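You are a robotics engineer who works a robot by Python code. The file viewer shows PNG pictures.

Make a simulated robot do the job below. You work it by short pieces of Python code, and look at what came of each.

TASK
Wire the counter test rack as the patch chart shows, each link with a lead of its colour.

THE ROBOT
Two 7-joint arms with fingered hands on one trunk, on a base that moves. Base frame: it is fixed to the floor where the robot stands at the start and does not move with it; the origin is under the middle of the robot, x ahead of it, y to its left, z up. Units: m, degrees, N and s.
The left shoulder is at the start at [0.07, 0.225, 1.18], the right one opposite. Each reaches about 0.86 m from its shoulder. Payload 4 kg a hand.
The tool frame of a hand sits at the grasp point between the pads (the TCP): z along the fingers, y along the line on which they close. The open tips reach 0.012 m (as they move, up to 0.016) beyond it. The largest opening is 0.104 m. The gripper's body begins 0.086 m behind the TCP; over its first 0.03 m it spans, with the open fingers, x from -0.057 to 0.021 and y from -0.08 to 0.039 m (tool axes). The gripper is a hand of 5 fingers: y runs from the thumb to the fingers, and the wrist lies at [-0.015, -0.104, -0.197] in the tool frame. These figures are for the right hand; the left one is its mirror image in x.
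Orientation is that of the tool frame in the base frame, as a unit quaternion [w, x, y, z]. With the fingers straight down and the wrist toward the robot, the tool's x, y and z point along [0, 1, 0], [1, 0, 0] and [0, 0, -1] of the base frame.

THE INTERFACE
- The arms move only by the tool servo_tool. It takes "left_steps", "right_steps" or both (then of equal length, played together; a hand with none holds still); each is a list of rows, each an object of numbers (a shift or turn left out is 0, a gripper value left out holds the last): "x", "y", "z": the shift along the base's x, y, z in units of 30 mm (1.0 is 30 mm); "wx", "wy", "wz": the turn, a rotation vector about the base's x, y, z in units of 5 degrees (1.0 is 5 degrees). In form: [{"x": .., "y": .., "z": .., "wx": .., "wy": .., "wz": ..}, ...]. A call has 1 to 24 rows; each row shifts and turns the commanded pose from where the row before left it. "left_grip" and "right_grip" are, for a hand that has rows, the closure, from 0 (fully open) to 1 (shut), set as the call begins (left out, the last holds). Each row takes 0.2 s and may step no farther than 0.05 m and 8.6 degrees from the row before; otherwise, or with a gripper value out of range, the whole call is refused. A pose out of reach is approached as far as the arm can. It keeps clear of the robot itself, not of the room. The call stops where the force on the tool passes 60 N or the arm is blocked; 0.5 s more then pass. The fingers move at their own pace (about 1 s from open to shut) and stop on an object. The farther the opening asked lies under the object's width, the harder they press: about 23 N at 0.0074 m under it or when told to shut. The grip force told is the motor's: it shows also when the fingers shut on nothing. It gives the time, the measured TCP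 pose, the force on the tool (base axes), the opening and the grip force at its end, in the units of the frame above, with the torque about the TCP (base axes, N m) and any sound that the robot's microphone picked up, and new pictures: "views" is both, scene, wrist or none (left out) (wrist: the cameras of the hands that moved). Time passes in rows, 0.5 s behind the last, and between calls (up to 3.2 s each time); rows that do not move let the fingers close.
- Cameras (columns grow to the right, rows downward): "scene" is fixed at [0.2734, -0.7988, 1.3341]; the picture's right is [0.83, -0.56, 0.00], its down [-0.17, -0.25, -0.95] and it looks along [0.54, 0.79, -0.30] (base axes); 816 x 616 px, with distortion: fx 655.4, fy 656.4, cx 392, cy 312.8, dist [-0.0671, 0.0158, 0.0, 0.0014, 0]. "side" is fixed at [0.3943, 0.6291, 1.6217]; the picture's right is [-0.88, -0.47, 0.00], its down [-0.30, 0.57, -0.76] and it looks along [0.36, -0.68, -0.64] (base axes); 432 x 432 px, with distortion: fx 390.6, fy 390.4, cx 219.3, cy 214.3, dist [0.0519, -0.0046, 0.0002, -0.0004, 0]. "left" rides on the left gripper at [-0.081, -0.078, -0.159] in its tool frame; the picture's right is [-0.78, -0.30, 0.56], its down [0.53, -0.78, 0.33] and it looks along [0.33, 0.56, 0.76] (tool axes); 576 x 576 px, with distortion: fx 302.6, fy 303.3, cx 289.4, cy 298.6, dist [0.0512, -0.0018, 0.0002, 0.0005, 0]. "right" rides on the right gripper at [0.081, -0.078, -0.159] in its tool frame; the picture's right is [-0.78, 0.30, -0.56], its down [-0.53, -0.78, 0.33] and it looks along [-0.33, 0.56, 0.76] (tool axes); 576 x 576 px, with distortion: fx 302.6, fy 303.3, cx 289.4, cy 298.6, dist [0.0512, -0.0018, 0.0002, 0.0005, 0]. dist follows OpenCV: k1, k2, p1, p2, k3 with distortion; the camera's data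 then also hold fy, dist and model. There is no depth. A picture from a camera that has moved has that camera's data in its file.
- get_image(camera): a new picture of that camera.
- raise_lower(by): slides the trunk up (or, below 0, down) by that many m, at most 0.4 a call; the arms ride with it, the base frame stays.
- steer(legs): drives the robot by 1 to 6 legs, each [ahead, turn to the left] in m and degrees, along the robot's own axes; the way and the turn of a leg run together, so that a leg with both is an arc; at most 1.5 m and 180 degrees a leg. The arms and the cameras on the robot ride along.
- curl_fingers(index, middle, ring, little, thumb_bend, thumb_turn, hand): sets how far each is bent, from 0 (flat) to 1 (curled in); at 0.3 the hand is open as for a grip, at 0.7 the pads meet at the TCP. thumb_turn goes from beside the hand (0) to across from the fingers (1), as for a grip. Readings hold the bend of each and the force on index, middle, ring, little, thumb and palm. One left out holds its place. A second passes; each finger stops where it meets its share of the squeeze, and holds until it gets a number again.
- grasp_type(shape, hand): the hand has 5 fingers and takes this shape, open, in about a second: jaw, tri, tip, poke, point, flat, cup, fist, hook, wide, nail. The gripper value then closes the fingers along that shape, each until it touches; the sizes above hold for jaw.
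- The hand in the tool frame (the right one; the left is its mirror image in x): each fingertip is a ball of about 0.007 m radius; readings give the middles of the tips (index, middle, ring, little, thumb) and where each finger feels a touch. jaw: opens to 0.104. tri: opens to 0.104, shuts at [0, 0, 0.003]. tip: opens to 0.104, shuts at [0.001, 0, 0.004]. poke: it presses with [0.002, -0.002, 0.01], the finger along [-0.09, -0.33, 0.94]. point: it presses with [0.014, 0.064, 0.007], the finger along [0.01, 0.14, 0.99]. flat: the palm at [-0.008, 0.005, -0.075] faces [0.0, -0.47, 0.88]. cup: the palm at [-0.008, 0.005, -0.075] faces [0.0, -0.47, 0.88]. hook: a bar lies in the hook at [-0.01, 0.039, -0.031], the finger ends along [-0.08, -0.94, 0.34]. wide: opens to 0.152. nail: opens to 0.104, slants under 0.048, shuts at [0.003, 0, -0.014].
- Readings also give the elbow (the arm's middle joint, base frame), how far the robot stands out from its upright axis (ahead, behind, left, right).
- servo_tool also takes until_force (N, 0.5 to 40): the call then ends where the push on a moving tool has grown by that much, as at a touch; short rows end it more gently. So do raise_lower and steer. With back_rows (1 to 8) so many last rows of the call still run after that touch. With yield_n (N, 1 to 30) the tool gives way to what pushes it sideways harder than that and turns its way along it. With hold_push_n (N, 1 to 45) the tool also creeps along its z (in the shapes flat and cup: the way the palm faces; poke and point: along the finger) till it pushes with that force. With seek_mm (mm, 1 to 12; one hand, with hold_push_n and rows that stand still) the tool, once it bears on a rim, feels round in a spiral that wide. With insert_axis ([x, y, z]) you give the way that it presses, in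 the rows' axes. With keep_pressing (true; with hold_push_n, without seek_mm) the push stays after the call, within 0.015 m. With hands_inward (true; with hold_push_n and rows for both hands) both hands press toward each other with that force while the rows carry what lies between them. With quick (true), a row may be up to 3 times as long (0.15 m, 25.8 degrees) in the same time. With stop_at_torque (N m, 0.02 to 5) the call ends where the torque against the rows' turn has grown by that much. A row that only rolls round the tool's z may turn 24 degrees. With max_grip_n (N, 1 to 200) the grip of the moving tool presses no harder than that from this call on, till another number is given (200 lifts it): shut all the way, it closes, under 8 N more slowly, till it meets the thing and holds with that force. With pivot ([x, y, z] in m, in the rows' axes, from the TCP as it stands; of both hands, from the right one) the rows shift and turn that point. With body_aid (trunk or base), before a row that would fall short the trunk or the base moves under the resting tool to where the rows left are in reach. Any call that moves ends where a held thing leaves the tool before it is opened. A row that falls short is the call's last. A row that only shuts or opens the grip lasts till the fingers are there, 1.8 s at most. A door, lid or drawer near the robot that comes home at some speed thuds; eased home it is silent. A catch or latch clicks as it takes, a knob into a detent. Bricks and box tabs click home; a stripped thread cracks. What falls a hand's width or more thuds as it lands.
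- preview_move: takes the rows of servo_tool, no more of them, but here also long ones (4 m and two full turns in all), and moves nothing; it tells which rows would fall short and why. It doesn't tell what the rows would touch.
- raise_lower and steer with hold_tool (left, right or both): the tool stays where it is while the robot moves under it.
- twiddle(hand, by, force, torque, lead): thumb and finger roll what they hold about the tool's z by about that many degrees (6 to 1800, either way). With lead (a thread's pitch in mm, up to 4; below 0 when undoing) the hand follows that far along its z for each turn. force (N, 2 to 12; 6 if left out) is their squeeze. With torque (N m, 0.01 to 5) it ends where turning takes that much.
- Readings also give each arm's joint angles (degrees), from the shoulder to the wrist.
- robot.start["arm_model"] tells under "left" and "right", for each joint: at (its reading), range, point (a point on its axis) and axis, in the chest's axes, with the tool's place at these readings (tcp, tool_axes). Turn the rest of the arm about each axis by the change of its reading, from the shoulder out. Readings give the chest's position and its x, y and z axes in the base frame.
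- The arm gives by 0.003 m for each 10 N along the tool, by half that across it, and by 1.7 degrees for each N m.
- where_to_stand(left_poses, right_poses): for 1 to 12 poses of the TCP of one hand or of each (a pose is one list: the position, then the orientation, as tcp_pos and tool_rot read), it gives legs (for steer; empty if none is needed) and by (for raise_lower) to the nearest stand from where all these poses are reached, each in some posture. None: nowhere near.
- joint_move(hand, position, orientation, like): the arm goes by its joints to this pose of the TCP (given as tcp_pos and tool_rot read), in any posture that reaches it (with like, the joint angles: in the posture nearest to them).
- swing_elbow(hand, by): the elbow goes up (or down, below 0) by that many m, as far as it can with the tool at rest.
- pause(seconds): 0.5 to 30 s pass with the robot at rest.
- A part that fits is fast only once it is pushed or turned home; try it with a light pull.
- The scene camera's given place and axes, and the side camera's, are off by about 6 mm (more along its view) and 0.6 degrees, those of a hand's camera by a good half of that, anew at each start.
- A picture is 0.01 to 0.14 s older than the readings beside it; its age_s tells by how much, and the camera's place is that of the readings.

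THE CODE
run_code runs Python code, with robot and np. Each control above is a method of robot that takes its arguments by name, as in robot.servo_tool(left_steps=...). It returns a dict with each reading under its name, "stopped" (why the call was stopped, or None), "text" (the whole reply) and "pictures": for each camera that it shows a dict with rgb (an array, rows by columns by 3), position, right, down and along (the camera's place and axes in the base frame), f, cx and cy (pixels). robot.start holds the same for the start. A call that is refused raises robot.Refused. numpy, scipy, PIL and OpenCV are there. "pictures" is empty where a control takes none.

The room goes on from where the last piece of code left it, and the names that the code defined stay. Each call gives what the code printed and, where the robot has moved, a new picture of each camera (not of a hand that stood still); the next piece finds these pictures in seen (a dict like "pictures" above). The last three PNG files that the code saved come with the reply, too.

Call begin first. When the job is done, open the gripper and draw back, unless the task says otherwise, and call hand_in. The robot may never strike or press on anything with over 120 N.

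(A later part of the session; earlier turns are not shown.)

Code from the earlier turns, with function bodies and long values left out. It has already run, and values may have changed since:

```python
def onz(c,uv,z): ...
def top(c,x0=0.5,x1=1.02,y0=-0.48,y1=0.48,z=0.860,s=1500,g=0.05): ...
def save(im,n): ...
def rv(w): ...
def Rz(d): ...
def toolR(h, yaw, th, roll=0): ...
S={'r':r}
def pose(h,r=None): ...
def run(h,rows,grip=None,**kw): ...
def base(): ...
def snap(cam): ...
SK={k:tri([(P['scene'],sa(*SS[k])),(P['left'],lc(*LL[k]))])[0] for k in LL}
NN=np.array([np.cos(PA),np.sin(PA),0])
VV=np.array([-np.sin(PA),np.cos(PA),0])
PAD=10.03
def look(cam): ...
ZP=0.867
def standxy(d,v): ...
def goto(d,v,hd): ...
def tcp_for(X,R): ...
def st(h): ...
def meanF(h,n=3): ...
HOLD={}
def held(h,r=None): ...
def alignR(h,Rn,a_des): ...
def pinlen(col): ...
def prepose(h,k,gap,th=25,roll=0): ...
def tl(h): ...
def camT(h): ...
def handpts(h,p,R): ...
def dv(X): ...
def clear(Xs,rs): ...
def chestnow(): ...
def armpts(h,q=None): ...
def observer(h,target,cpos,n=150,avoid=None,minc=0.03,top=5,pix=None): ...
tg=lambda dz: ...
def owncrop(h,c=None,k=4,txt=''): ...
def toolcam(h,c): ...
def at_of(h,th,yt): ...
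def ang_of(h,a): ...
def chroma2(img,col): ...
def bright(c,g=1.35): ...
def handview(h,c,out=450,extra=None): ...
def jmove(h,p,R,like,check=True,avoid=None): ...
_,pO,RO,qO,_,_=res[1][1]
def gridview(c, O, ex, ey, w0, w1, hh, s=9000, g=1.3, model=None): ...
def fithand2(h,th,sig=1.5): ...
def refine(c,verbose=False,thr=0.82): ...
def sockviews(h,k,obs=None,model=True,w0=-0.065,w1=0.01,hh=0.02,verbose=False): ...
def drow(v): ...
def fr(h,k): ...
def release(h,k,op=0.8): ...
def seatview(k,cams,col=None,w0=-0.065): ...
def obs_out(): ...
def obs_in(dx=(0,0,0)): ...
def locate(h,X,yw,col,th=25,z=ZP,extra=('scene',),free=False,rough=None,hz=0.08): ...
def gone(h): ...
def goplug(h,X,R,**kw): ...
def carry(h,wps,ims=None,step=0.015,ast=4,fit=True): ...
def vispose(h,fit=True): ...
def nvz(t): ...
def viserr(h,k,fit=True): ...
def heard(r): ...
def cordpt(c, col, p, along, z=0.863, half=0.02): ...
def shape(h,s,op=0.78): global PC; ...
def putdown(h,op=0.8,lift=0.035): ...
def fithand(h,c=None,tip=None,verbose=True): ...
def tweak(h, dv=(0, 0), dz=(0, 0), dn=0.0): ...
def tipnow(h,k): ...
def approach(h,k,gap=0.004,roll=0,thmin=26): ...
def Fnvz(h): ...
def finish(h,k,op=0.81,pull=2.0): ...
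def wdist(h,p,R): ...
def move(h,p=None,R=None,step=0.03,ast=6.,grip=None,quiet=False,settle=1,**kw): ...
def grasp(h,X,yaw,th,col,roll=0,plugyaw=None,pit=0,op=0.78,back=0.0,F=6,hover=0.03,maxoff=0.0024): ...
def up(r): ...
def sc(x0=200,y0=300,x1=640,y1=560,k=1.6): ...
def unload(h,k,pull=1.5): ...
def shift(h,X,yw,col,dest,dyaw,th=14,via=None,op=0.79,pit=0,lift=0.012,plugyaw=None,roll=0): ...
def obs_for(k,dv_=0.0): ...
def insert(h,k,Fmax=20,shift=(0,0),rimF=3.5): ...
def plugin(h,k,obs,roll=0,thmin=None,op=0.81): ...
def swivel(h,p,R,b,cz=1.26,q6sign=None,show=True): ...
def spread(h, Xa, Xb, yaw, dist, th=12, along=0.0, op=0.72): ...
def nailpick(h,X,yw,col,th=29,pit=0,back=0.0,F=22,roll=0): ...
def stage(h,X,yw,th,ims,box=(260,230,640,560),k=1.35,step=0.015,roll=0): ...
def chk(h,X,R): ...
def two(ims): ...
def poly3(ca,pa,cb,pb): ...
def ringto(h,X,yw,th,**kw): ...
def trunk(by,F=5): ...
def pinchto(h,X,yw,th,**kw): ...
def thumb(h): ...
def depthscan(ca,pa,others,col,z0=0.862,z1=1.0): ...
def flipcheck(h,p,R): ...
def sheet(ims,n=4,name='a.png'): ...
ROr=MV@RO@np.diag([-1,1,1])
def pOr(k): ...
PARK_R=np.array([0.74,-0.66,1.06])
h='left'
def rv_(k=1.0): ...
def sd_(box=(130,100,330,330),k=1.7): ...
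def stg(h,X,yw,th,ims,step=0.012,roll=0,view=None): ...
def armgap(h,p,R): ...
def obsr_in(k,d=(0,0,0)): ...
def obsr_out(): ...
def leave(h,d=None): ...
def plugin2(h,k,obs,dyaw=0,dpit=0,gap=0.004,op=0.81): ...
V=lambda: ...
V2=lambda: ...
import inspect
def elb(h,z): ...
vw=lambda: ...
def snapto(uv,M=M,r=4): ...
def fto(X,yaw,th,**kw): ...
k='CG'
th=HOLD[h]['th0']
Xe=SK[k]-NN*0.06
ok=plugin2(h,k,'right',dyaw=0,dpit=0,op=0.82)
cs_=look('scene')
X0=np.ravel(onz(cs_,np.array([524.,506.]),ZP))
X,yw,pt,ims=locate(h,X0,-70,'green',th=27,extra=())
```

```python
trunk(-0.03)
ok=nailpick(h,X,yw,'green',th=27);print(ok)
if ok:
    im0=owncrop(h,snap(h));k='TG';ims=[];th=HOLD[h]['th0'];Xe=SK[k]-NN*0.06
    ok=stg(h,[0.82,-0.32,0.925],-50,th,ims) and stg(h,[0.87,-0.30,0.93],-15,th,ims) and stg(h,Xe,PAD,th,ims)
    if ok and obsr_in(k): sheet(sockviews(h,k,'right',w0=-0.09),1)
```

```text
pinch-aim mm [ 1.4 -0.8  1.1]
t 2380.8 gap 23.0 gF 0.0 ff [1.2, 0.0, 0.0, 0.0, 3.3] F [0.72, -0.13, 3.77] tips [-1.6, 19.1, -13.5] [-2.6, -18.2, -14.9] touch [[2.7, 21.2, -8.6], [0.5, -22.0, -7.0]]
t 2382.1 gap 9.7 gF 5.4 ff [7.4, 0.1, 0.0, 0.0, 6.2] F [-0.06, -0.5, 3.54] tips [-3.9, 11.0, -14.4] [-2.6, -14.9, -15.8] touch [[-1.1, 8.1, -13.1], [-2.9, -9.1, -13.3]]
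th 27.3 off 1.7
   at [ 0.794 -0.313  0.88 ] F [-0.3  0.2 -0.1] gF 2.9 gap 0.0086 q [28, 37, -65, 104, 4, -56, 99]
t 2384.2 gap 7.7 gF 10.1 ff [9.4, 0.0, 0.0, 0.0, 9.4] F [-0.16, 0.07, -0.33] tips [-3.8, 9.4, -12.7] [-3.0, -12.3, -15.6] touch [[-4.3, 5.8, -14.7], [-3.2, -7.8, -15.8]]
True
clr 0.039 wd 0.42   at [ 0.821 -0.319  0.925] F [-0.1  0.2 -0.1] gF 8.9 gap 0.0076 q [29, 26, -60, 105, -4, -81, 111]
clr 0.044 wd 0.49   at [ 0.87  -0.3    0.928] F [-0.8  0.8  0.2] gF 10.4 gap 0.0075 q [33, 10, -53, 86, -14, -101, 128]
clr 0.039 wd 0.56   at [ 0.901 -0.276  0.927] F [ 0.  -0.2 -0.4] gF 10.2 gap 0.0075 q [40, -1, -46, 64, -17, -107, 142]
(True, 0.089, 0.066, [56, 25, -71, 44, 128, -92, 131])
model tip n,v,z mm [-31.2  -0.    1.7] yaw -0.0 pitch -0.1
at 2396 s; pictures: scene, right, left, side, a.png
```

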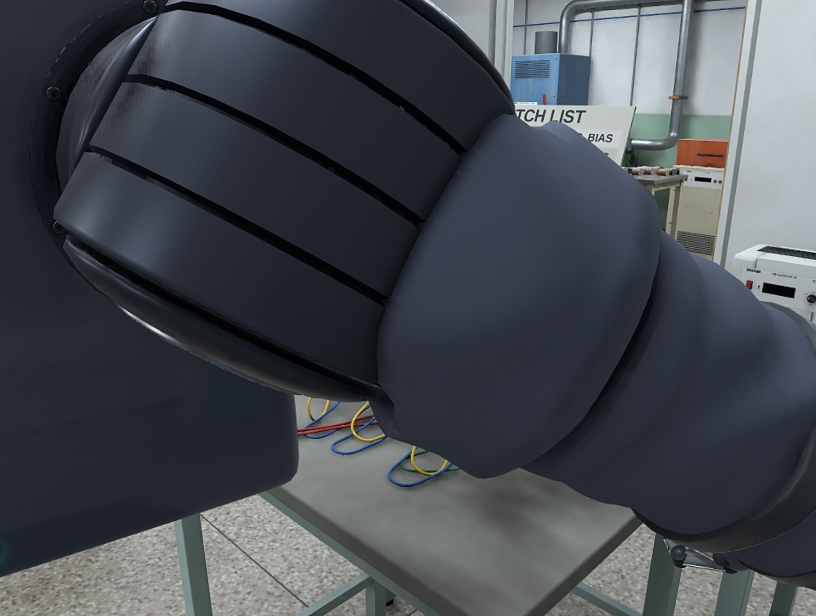

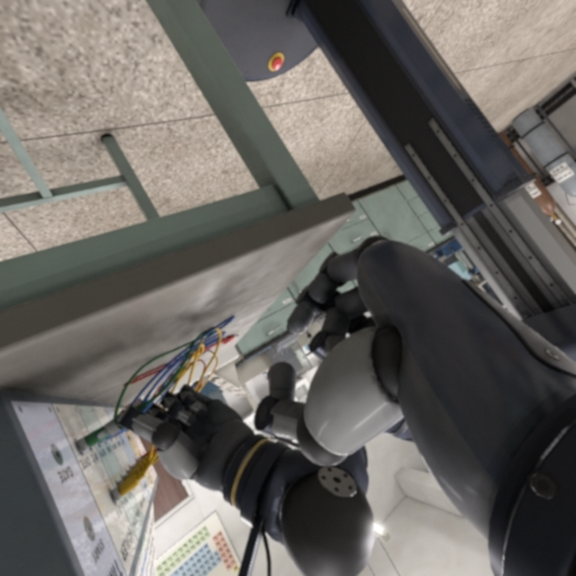

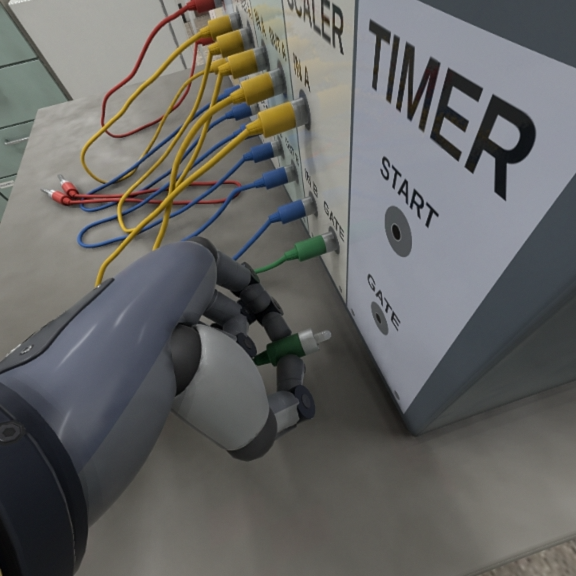

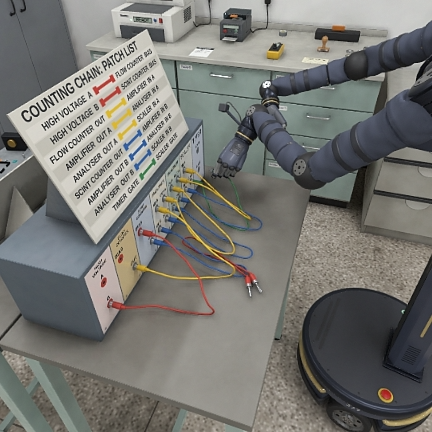

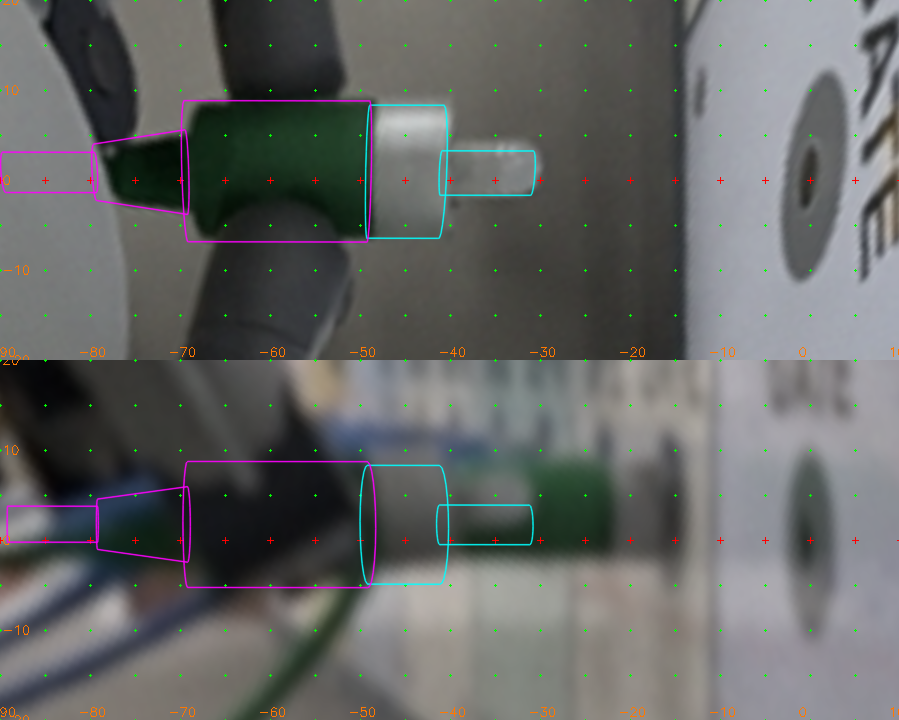

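```python
tweak(h,dv=(0.3,0),dz=(0.4,0),dn=0.3)
ok=plugin2(h,k,'right',dyaw=0,dpit=0,op=0.82);print(ok)
```

```text
now th 26.8 yt 0.1 off 1.6 y -1.0
seated clearances [2, 2, 20, 40, 59, 59, 26, 75, 21, 30, 41, 76, 13]
model tip n,v,z mm [-3.5 -0.   0.5] yaw 0.0 pitch -0.1
rim? [-3.7  0.4 -0.3] -3.5(-0.0,0.5)/-0.0 -2.7(0.7,-0.3)/0.4 -0.3(1.1,1.2)/0.6 0.4(-1.2,-0.4)/3.2 0.4(-1.5,-0.6)/3.7
t 2402.4 gap 6.6 gF 22.0 ff [20.0, 0.1, 0.0, 0.0, 20.9] F [-3.74, -0.3, -0.34] tips [-3.1, 9.7, -14.9] [-1.5, -12.8, -15.8] touch [[-3.4, 5.8, -13.8], [-2.9, -8.1, -14.5]]
model tip n,v,z mm [ 0.4 -1.5 -0.6] yaw -0.0 pitch 0.0
False
at 2402 s; pictures: scene, left, side, a.png
```

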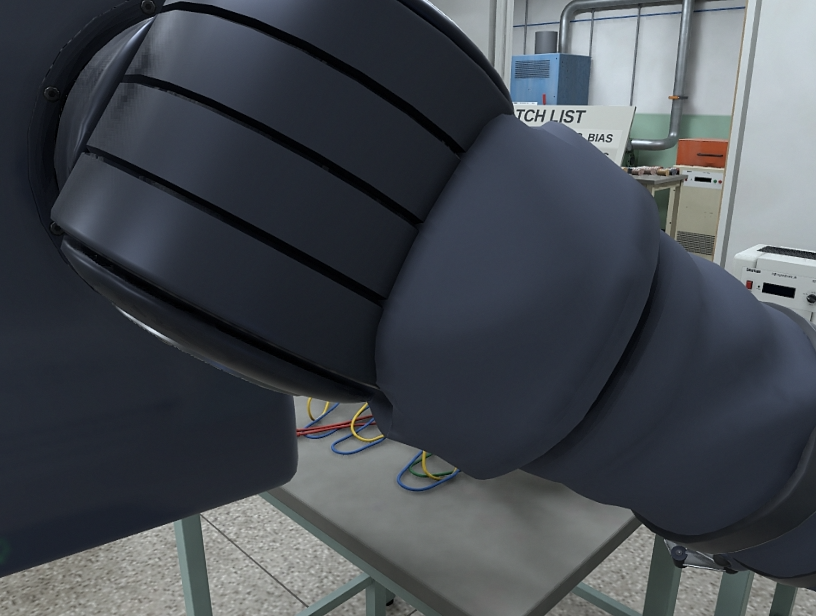

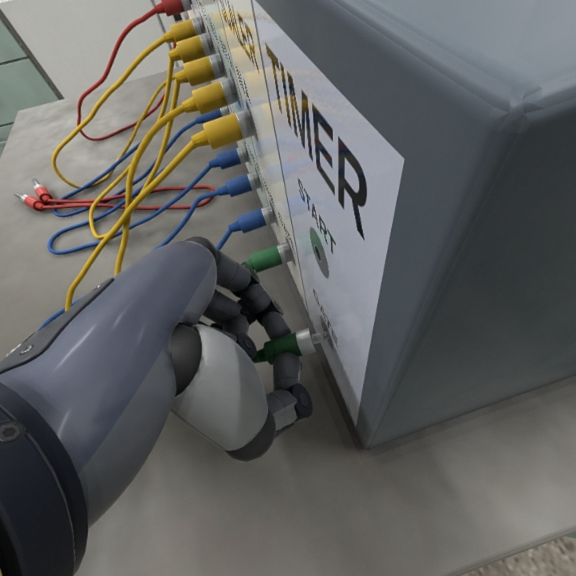

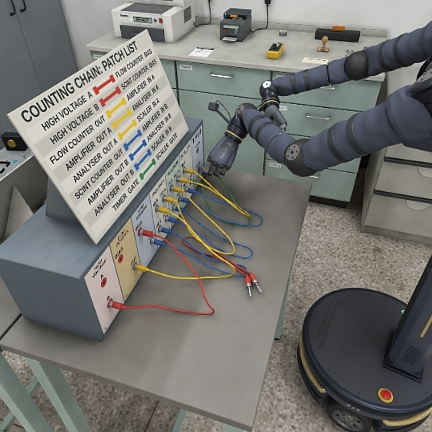

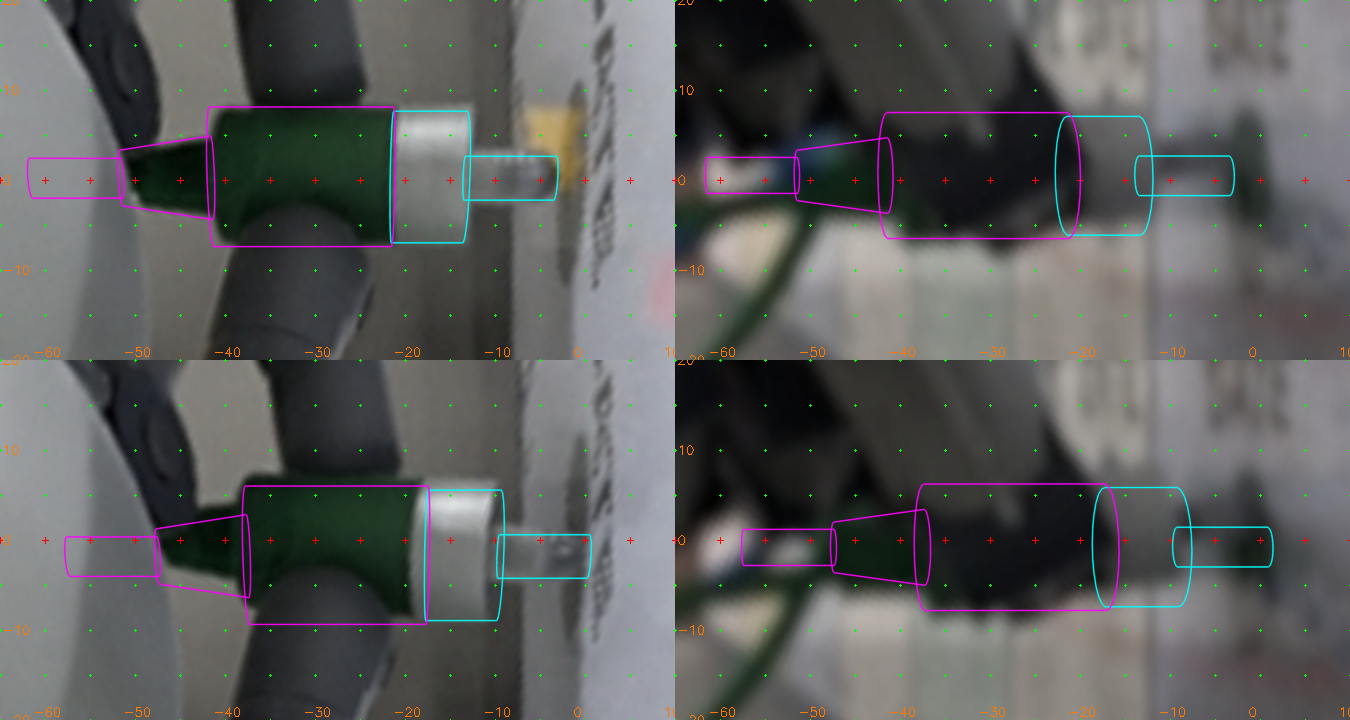

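```python
run(h,[drow(-NN*0.003)]*4+[{},{}])
ims=sockviews(h,k,'right',w0=-0.07);ims=[np.clip((i.astype(float)/255)**0.7*255,0,255).astype(np.uint8) for i in ims];sheet(ims,1)
```

```text
model tip n,v,z mm [-9.3 -0.2  1.7] yaw 0.0 pitch -0.1
at 2404 s; pictures: scene, left, side, a.png
```

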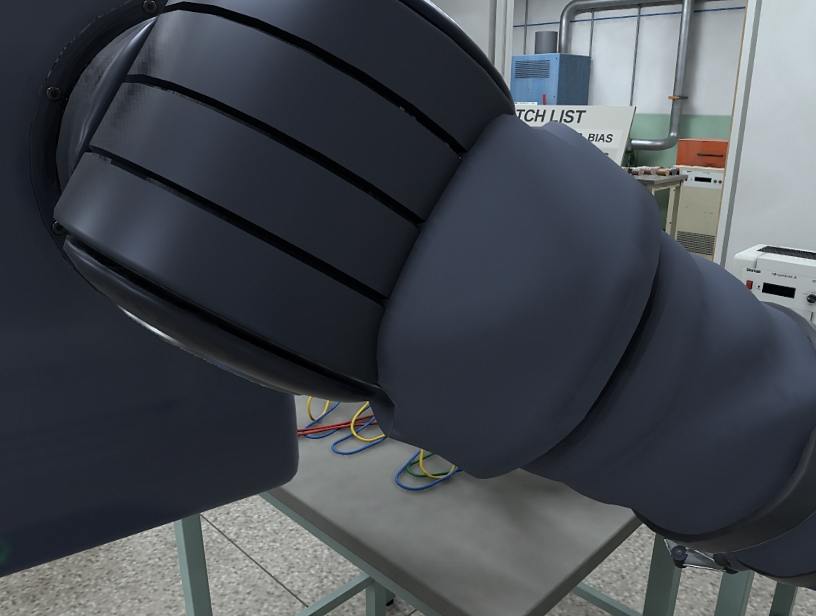

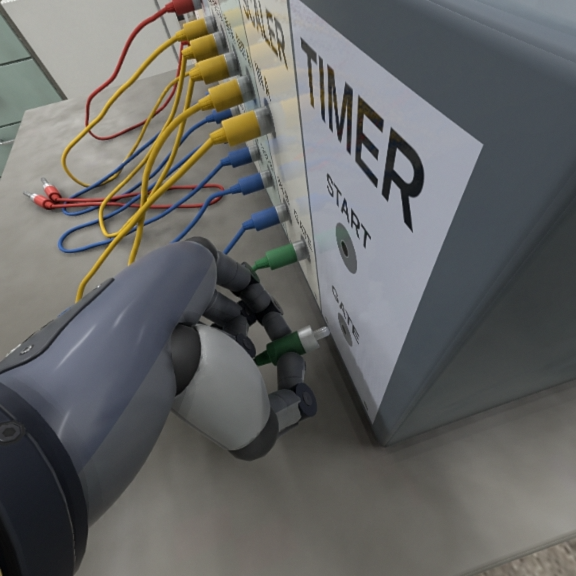

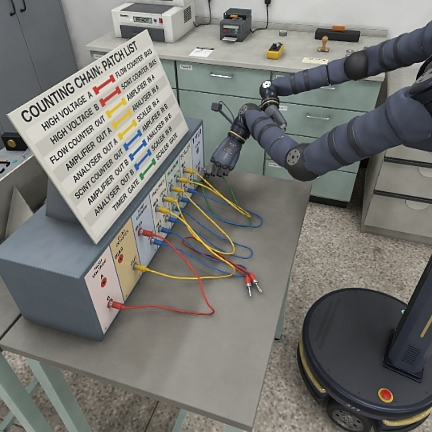

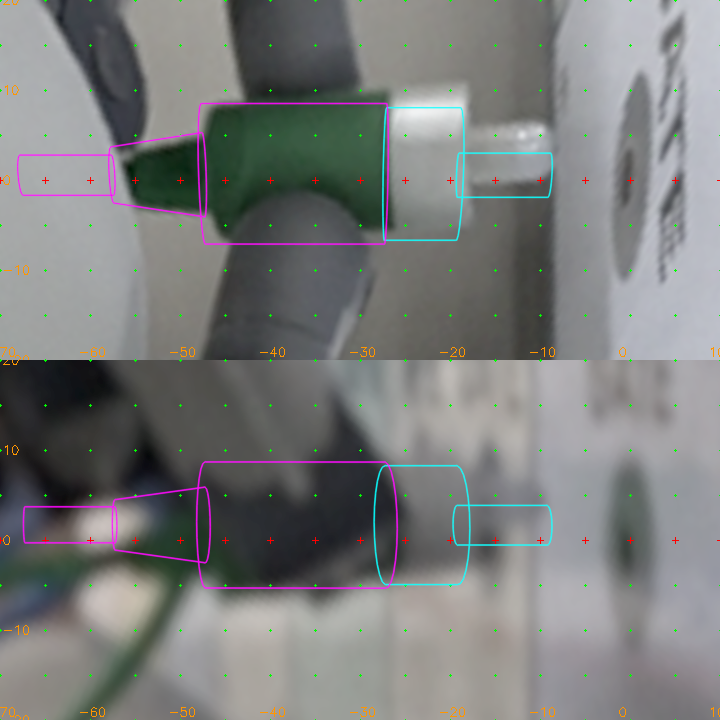

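```python
tweak(h,dv=(2.9,-0.4),dz=(5.3,-1.3),dn=0.3)
th=HOLD[h]['th0'];pp,Rp=prepose(h,k,0.014,th,0);A,rr=handpts(h,pp+NN*0.024,Rp);print(np.round(clear(A,rr)*1e3),np.round(dv(A[-1]),3),A[-1],armgap(h,pp,Rp),wdist(h,pp+NN*0.024,Rp))
A,rr=handpts(h,pp,Rp);print(np.round(clear(A,rr)*1e3))
```

```text
now th 18.0 yt 0.4 off 0.6 y -0.7
[ 5.  5. 16. 38. 64. 64. 15. 67. 16. 20. 26. 57.  7.] [[-0.011]
 [-0.331]] [ 0.9846 -0.3387  1.0876] (True, 0.102, 0.01, [48, -2, -47, 53, -6, -107, 138]) 0.6101045998811833
[29. 29. 40. 62. 67. 67. 39. 91. 40. 44. 50. 78. 10.]
at 2404 s; pictures: none, as the robot has not moved
```

```python
pp,Rp=prepose(h,k,0.013,th,0);tip=SK[k]-NN*0.013;W=rv(-VV*np.radians(2.0));pp=tip+W@(pp-tip);Rp=W@Rp
move(h,pp,Rp,step=0.005,ast=2,until_force=3,settle=2)
ims=sockviews(h,k,'right',w0=-0.07);ims=[np.clip((i.astype(float)/255)**0.7*255,0,255).astype(np.uint8) for i in ims];sheet(ims,1)
```

```text
left at [ 0.9223 -0.2694  0.9109] err 1.2mm 0.5deg F [0.1, -0.4, -0.5] q [47, -2, -48, 54, -7, -106, 140] elb z 1.11
model tip n,v,z mm [-12.5   1.2   0.5] yaw 0.3 pitch 2.0
at 2405 s; pictures: scene, left, side, a.png
```

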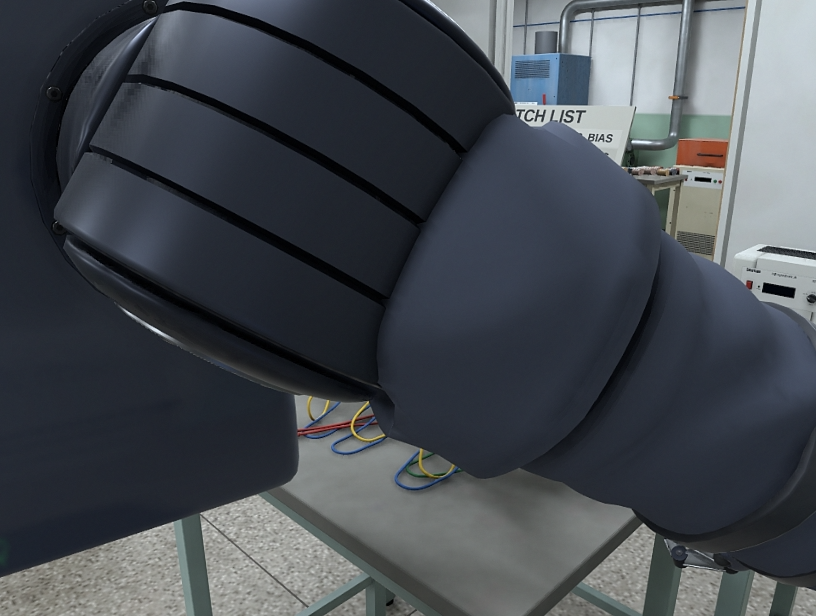

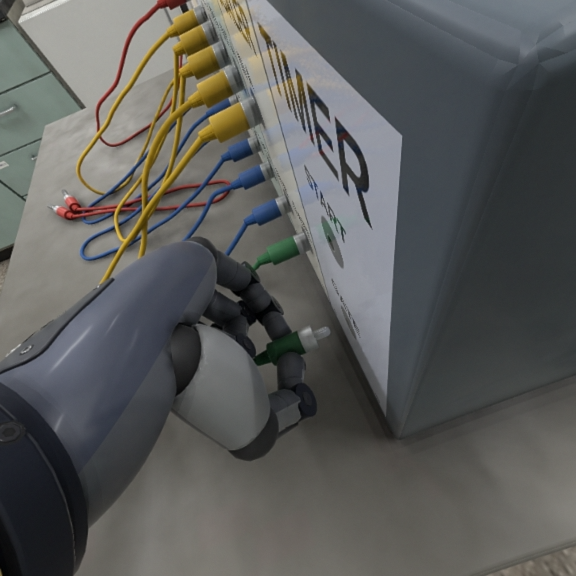

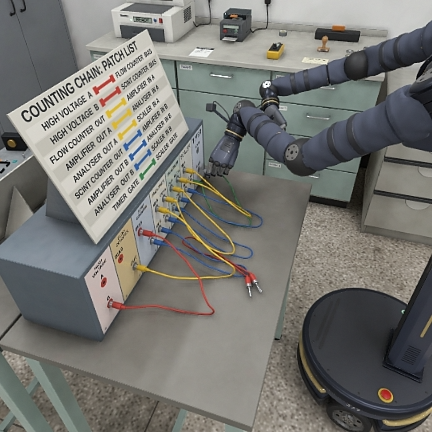

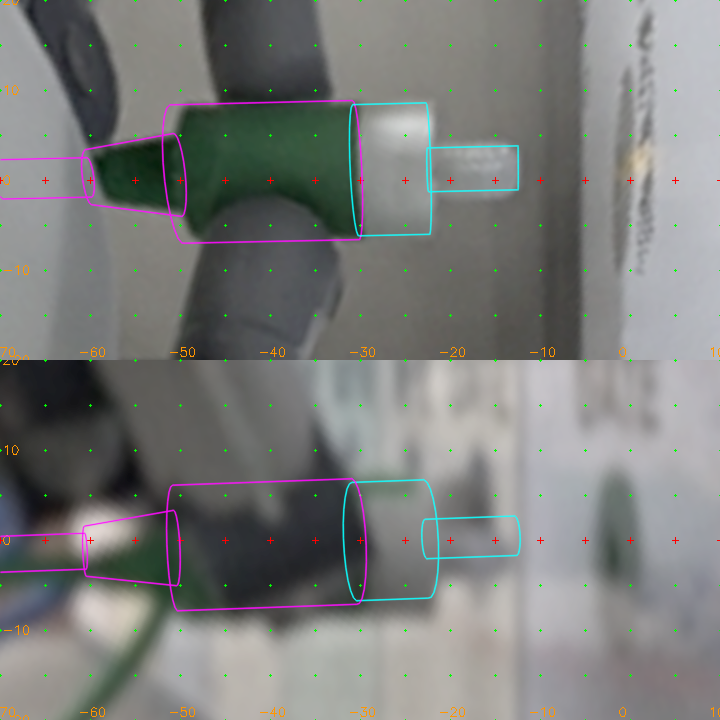

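```python
run(h,[drow(NN*0.003)]*3+[{},{}],until_force=3);print(tipnow(h,k))
ims=sockviews(h,k,'right');ok=insert(h,k,rimF=4.5)
if ok: finish(h,k,op=0.82);ims+=seatview(k,[h,'right'])
else: tl(h);ims+=sockviews(h,k,'right')
sheet(ims,2);print(ok)
```

```text
(array([-0.0051, -0.0014,  0.0002]), array([-0.0331, -0.0015, -0.0008]))
model tip n,v,z mm [-5.1 -1.4  0.2] yaw 0.3 pitch 2.0
   >> heard: snap
-5.1(-1.4,0.2)/-0.3 -2.8(-1.2,-1.5)/-0.2 -1.3(-0.0,0.6)/-0.0 -0.3(1.4,0.5)/1.4 1.9(0.2,0.8)/2.8 2.8(-0.4,0.3)/3.7 3.4(-0.0,0.3)/4.7 5.0(1.7,-0.5)/6.8 5.2(1.2,0.8)/8.2 7.1(1.2,-0.2)/10.6 [9.7/9.5] [9.9/10.3] [9.7/14.3] [11.3/16.8]
snap True F [-16.8   2.1  -0.4]
tip n,v,z [7.5 0.3 0.2] F n,v,z [ 2.8 -0.1  1. ] gF 23.0 gap 0.0072
t 2426.1 gap 19.2 gF 0.1 ff [0.0, 0.0, 0.0, 0.0, 0.0] F [0.38, 0.06, 0.6] tips [-3.5, 16.0, -13.7] [-2.6, -17.7, -14.5] touch ['--', '--']
True
at 2429 s; pictures: scene, left, side, a.png
```

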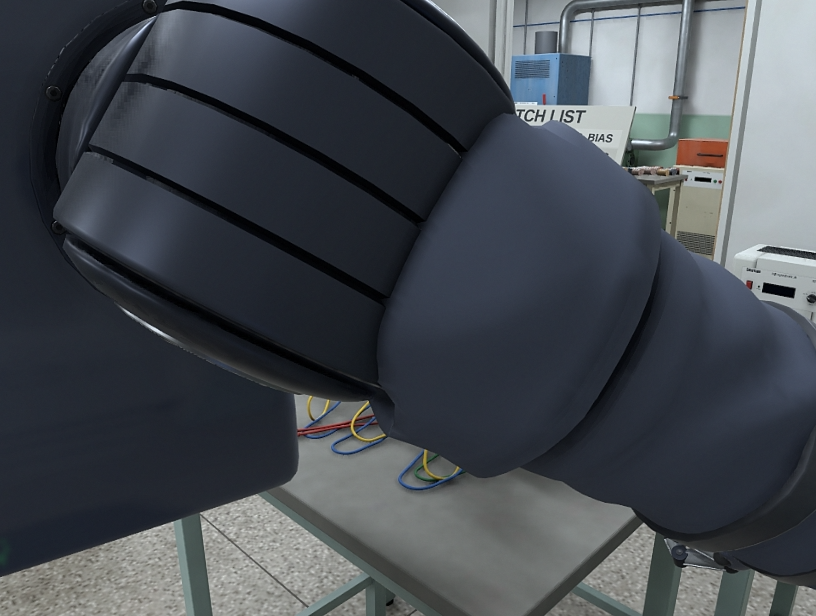

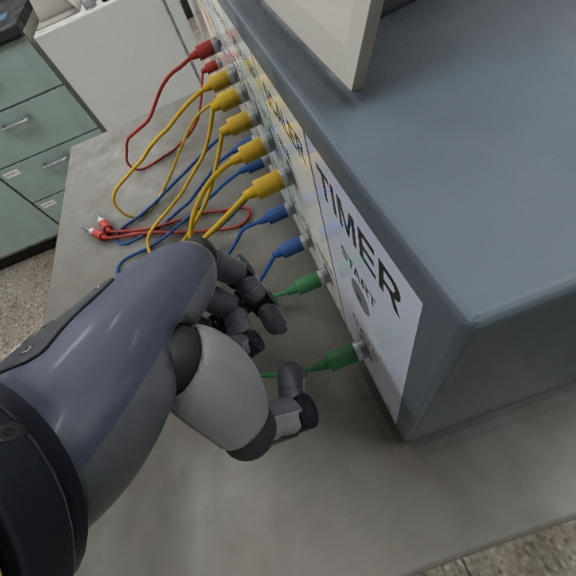

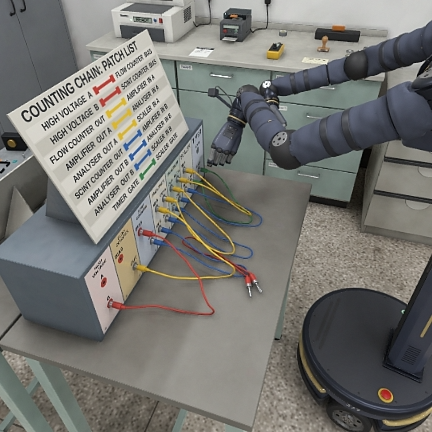

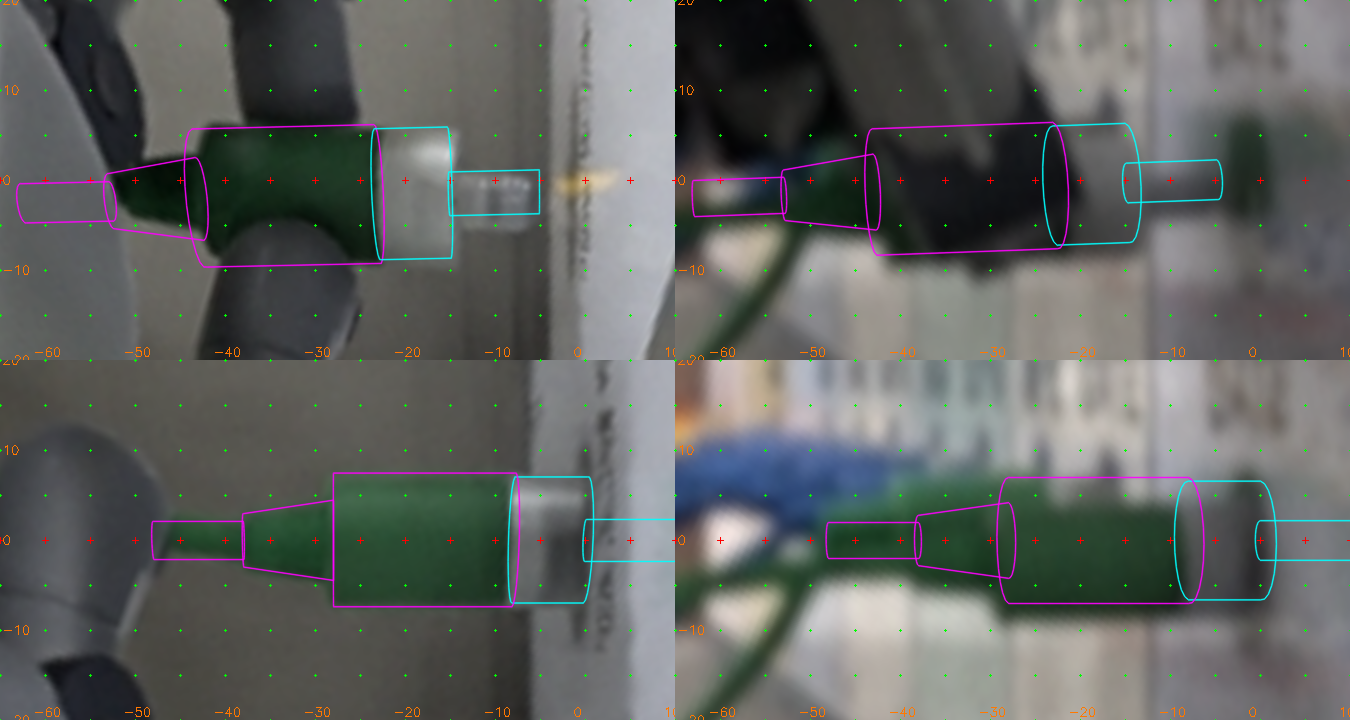

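```python
obsr_out(); leave(h)
move(h,[0.80,-0.24,1.0],toolR(h,-45,27),until_force=4)
move(h,[0.72,-0.05,1.06],toolR(h,-110,10),until_force=4)
c=look(h);save(top(c,0.5,1.0,-0.3,0.4,s=1500),'a.png')
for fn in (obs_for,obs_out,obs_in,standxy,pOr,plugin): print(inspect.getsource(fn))
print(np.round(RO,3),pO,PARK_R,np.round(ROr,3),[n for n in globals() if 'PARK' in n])
```

```text
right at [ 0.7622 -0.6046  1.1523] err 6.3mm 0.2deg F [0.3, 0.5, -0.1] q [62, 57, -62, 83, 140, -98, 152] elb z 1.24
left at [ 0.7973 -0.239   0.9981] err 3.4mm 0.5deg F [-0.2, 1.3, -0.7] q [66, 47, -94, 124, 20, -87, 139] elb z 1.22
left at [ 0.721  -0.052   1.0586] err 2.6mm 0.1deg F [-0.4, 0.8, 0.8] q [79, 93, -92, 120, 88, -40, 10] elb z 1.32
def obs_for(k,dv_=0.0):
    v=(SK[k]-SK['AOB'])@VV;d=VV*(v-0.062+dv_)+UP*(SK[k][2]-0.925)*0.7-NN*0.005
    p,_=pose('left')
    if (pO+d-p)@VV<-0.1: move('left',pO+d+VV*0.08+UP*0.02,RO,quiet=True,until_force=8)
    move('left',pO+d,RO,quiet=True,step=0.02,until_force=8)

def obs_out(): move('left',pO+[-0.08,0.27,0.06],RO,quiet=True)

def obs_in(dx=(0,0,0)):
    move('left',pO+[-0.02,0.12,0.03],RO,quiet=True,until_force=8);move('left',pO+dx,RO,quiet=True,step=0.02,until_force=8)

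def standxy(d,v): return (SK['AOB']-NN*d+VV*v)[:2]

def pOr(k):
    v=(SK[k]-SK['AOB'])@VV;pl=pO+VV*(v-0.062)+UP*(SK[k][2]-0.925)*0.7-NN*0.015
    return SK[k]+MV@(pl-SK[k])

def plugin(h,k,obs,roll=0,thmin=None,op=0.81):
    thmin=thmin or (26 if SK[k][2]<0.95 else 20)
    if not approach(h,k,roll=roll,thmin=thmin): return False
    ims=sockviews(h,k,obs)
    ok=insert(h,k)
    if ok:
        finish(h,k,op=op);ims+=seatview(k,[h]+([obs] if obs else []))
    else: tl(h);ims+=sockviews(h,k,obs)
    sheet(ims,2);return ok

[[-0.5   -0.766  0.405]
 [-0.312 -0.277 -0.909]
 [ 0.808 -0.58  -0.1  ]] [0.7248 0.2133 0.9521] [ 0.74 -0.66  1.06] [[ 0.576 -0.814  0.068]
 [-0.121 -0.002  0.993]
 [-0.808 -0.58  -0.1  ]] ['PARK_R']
at 2448 s; pictures: scene, right, left, side, a.png
```

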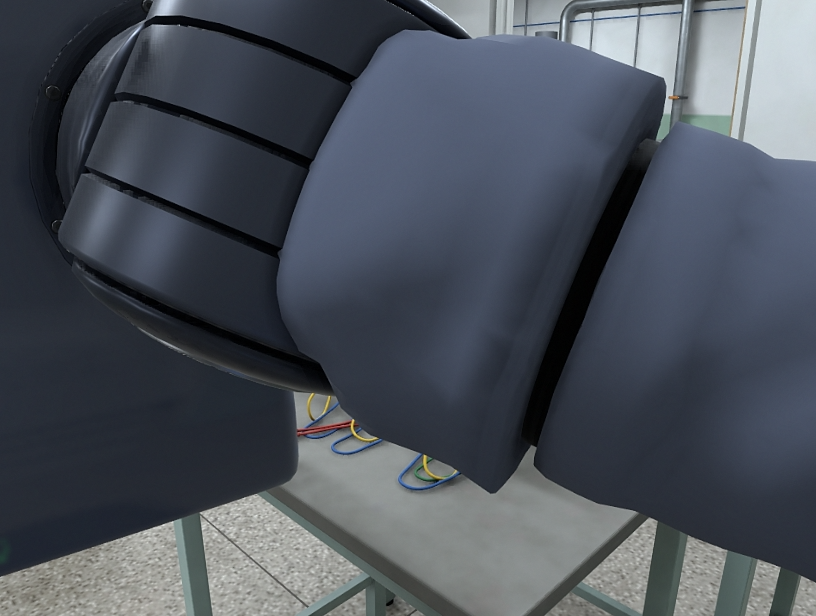

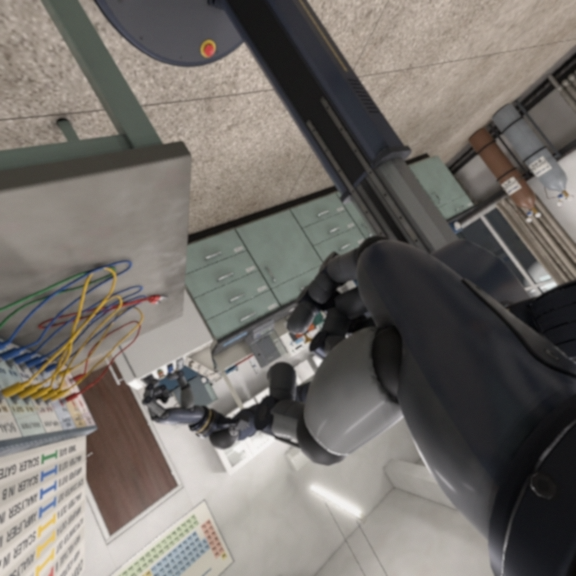

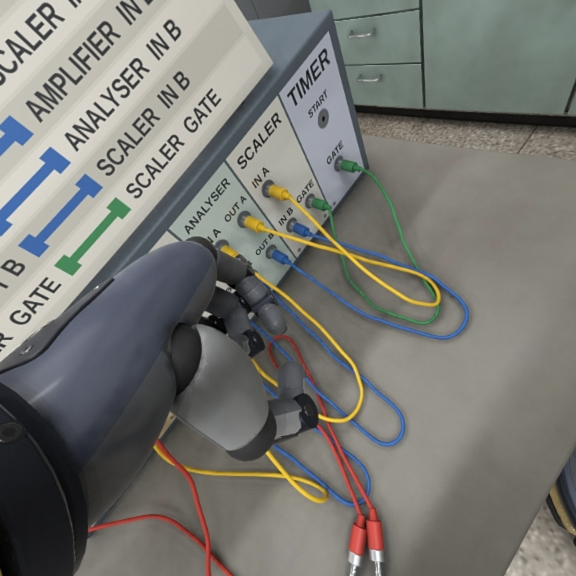

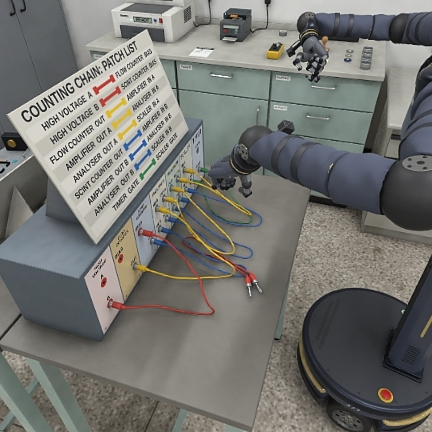

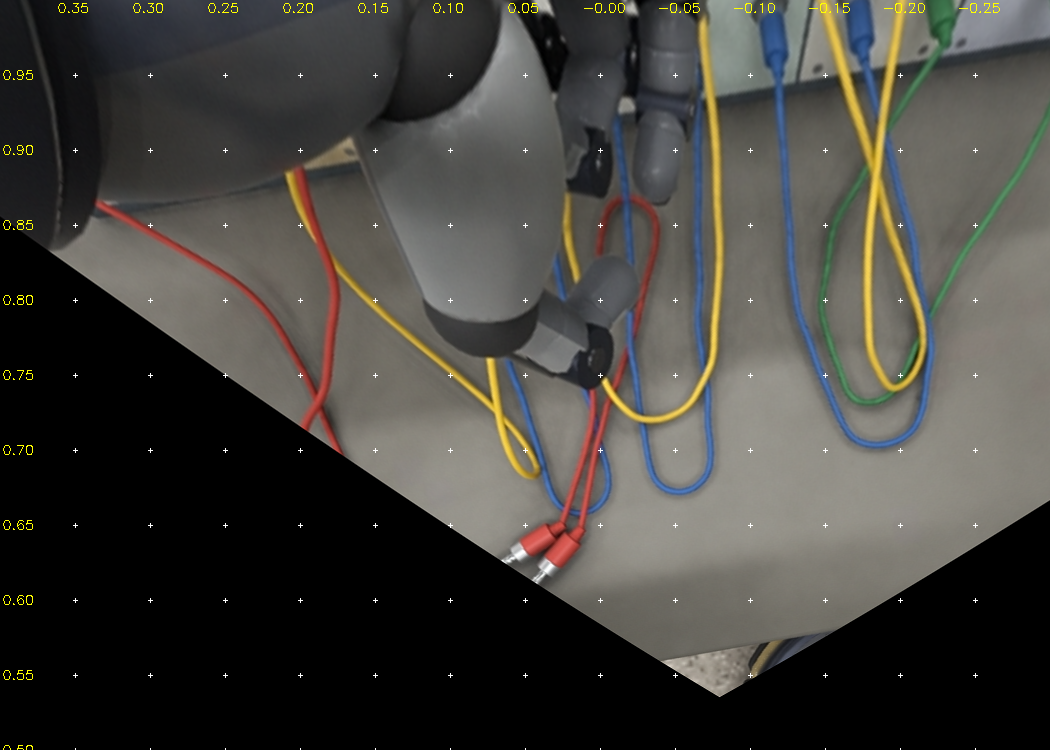

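```python
trunk(0.11)
def simdrive(legs):
    b=base();P=[armpts(s) for s in ('left','right')];A=np.vstack([p[0] for p in P]);rr=np.r_[P[0][1],P[1][1]];Al=(A-np.r_[b[:2],0])@Rz(b[2]);x=np.array(b,float);m=9;mr=np.linalg.norm(Al[:,:2],axis=1)+rr
    for L,T in legs:
        for i in range(30):
            x[2]+=T/30;x[:2]+=L/30*np.array([np.cos(np.radians(x[2])),np.sin(np.radians(x[2]))]);m=min(m,clear(Al@Rz(x[2]).T+np.r_[x[:2],0],rr).min())
    print('end',np.round(x,3),'min clearance %.3f'%m,'radius %.3f'%mr.max(),'lowest %.3f'%(A[:,2]-rr).min())
b=base();t=standxy(0.69,0.40);dl=t-b[:2];L=np.linalg.norm(dl);a=np.degrees(np.arctan2(dl[1],dl[0]))
LA=[[0,a-b[2]],[L,0],[0,20.7-a]];LB=[[0,a-180-b[2]],[-L,0],[0,20.7-(a-180)]];print(LA,LB);simdrive(LA);simdrive(LB);print(S['r']['stands out'])
```

```text
[[0, np.float64(100.84210529998154)], [np.float64(0.6623265204607626), 0], [0, np.float64(-79.44210529998153)]] [[0, np.float64(-79.15789470001846)], [np.float64(-0.6623265204607626), 0], [0, np.float64(100.55789470001847)]]
end [ 0.167  0.259 20.7  ] min clearance 0.052 radius 0.726 lowest 1.156
end [ 0.167  0.259 20.7  ] min clearance 0.104 radius 0.726 lowest 1.156
[0.597, 0.27, 0.621, 0.565]
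at 2456 s; pictures: scene, right, left, side
```

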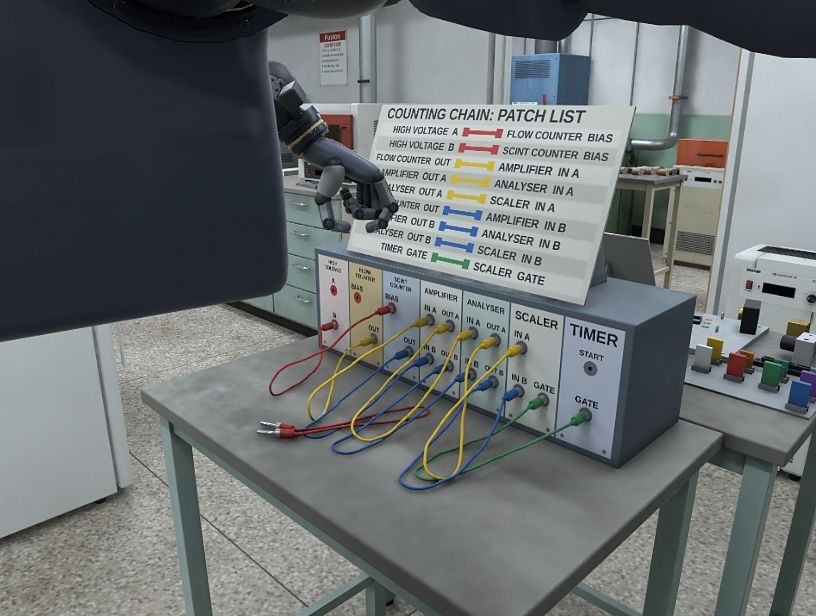

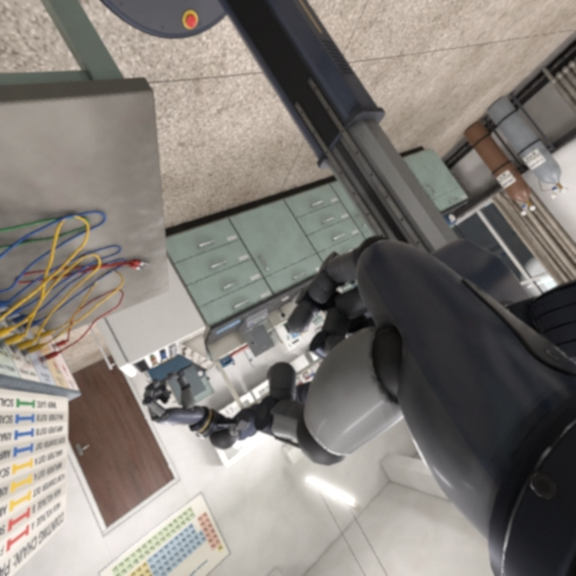

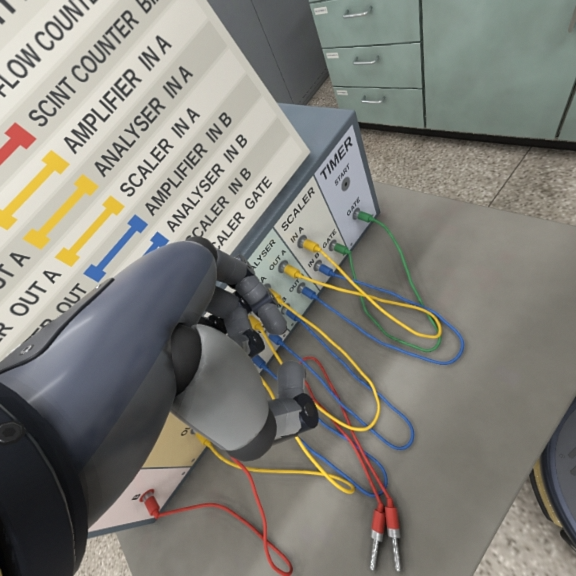

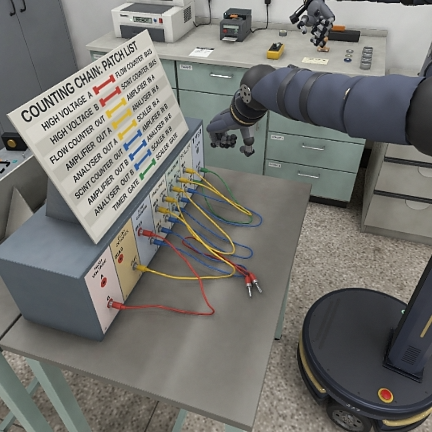

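```python
p,R=pose('left');move('left',[0.66,-0.16,1.15],toolR('left',-110,5));elb('left',1.30)
p,R=pose('right');print(armgap('right',p+[-0.08,0.03,-0.05],R));move('right',p+[-0.08,0.03,-0.05],R);elb('right',1.27)
simdrive(LA);simdrive(LB);print(S['r']['stands out'])
```

```text
left at [ 0.6624 -0.161   1.151 ] err 2.8mm 0.4deg F [0.3, 0.4, 0.0] q [78, 86, -100, 143, 47, -48, 53] elb z 1.42
elbow [0.3709, 0.1329, 1.3035] [-7, 68, -6, 143, 50, -66, 35]
(True, 0.371, 0.332, [53, 67, -66, 102, 139, -83, 149])
right at [ 0.6823 -0.5768  1.2124] err 2.6mm 0.0deg F [-0.1, -0.2, 0.0] q [53, 67, -65, 102, 139, -84, 149] elb z 1.35
elbow [0.4599, -0.8973, 1.2728] [30, 57, -32, 102, 127, -95, 159]
end [ 0.167  0.259 20.7  ] min clearance 0.118 radius 0.645 lowest 1.138
end [ 0.167  0.259 20.7  ] min clearance 0.172 radius 0.645 lowest 1.138
[0.519, 0.27, 0.609, 0.575]
at 2463 s; pictures: scene, right, left, side
```

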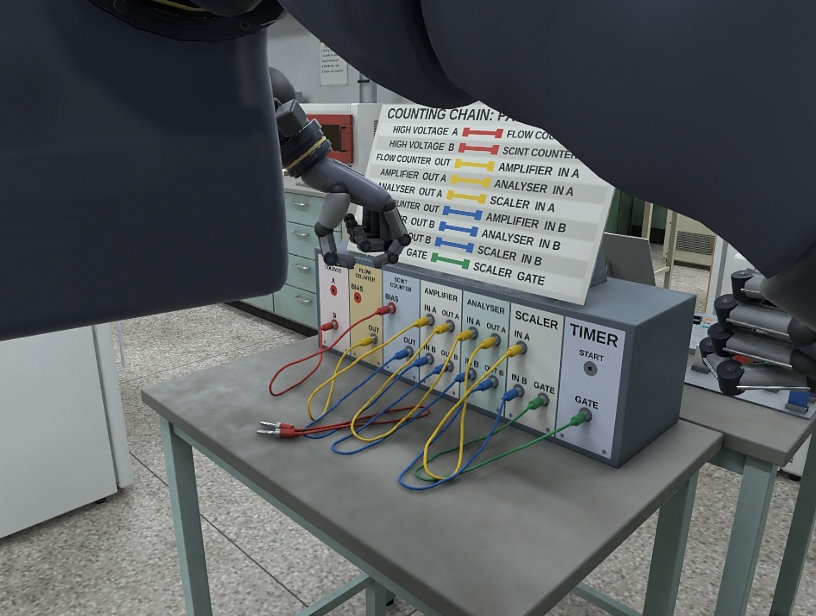

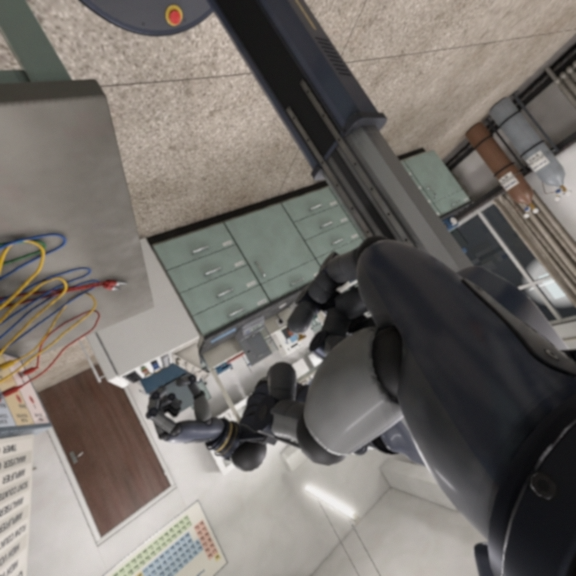

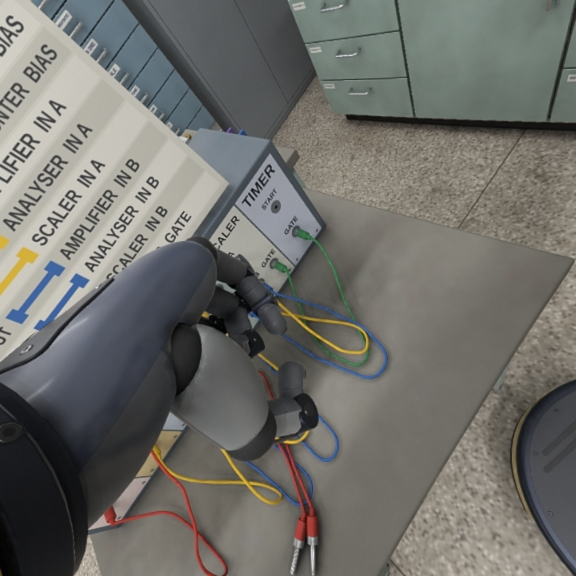

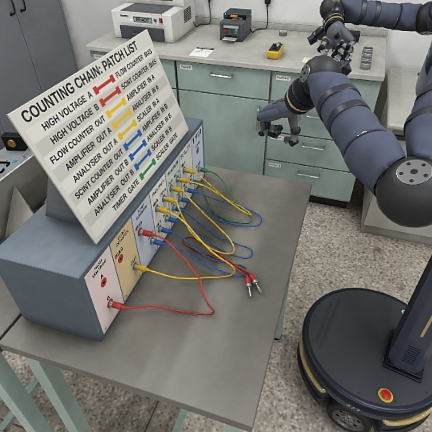

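```python
r=up(robot.steer(legs=[[float(a),float(b_)] for a,b_ in LA]));b=base();print(r['stopped'],b,'d %.3f v %.3f'%((SK['AOB'][:2]-b[:2])@NN[:2],(b[:2]-SK['AOB'][:2])@VV[:2]));print(pose('left')[0],pose('right')[0])
```

```text
None [ 0.2119  0.2644 16.    ] d 0.645 v 0.397
[0.4998 0.5974 1.1524] [0.6403 0.2069 1.2126]
at 2474 s; pictures: scene, right, left, side
```

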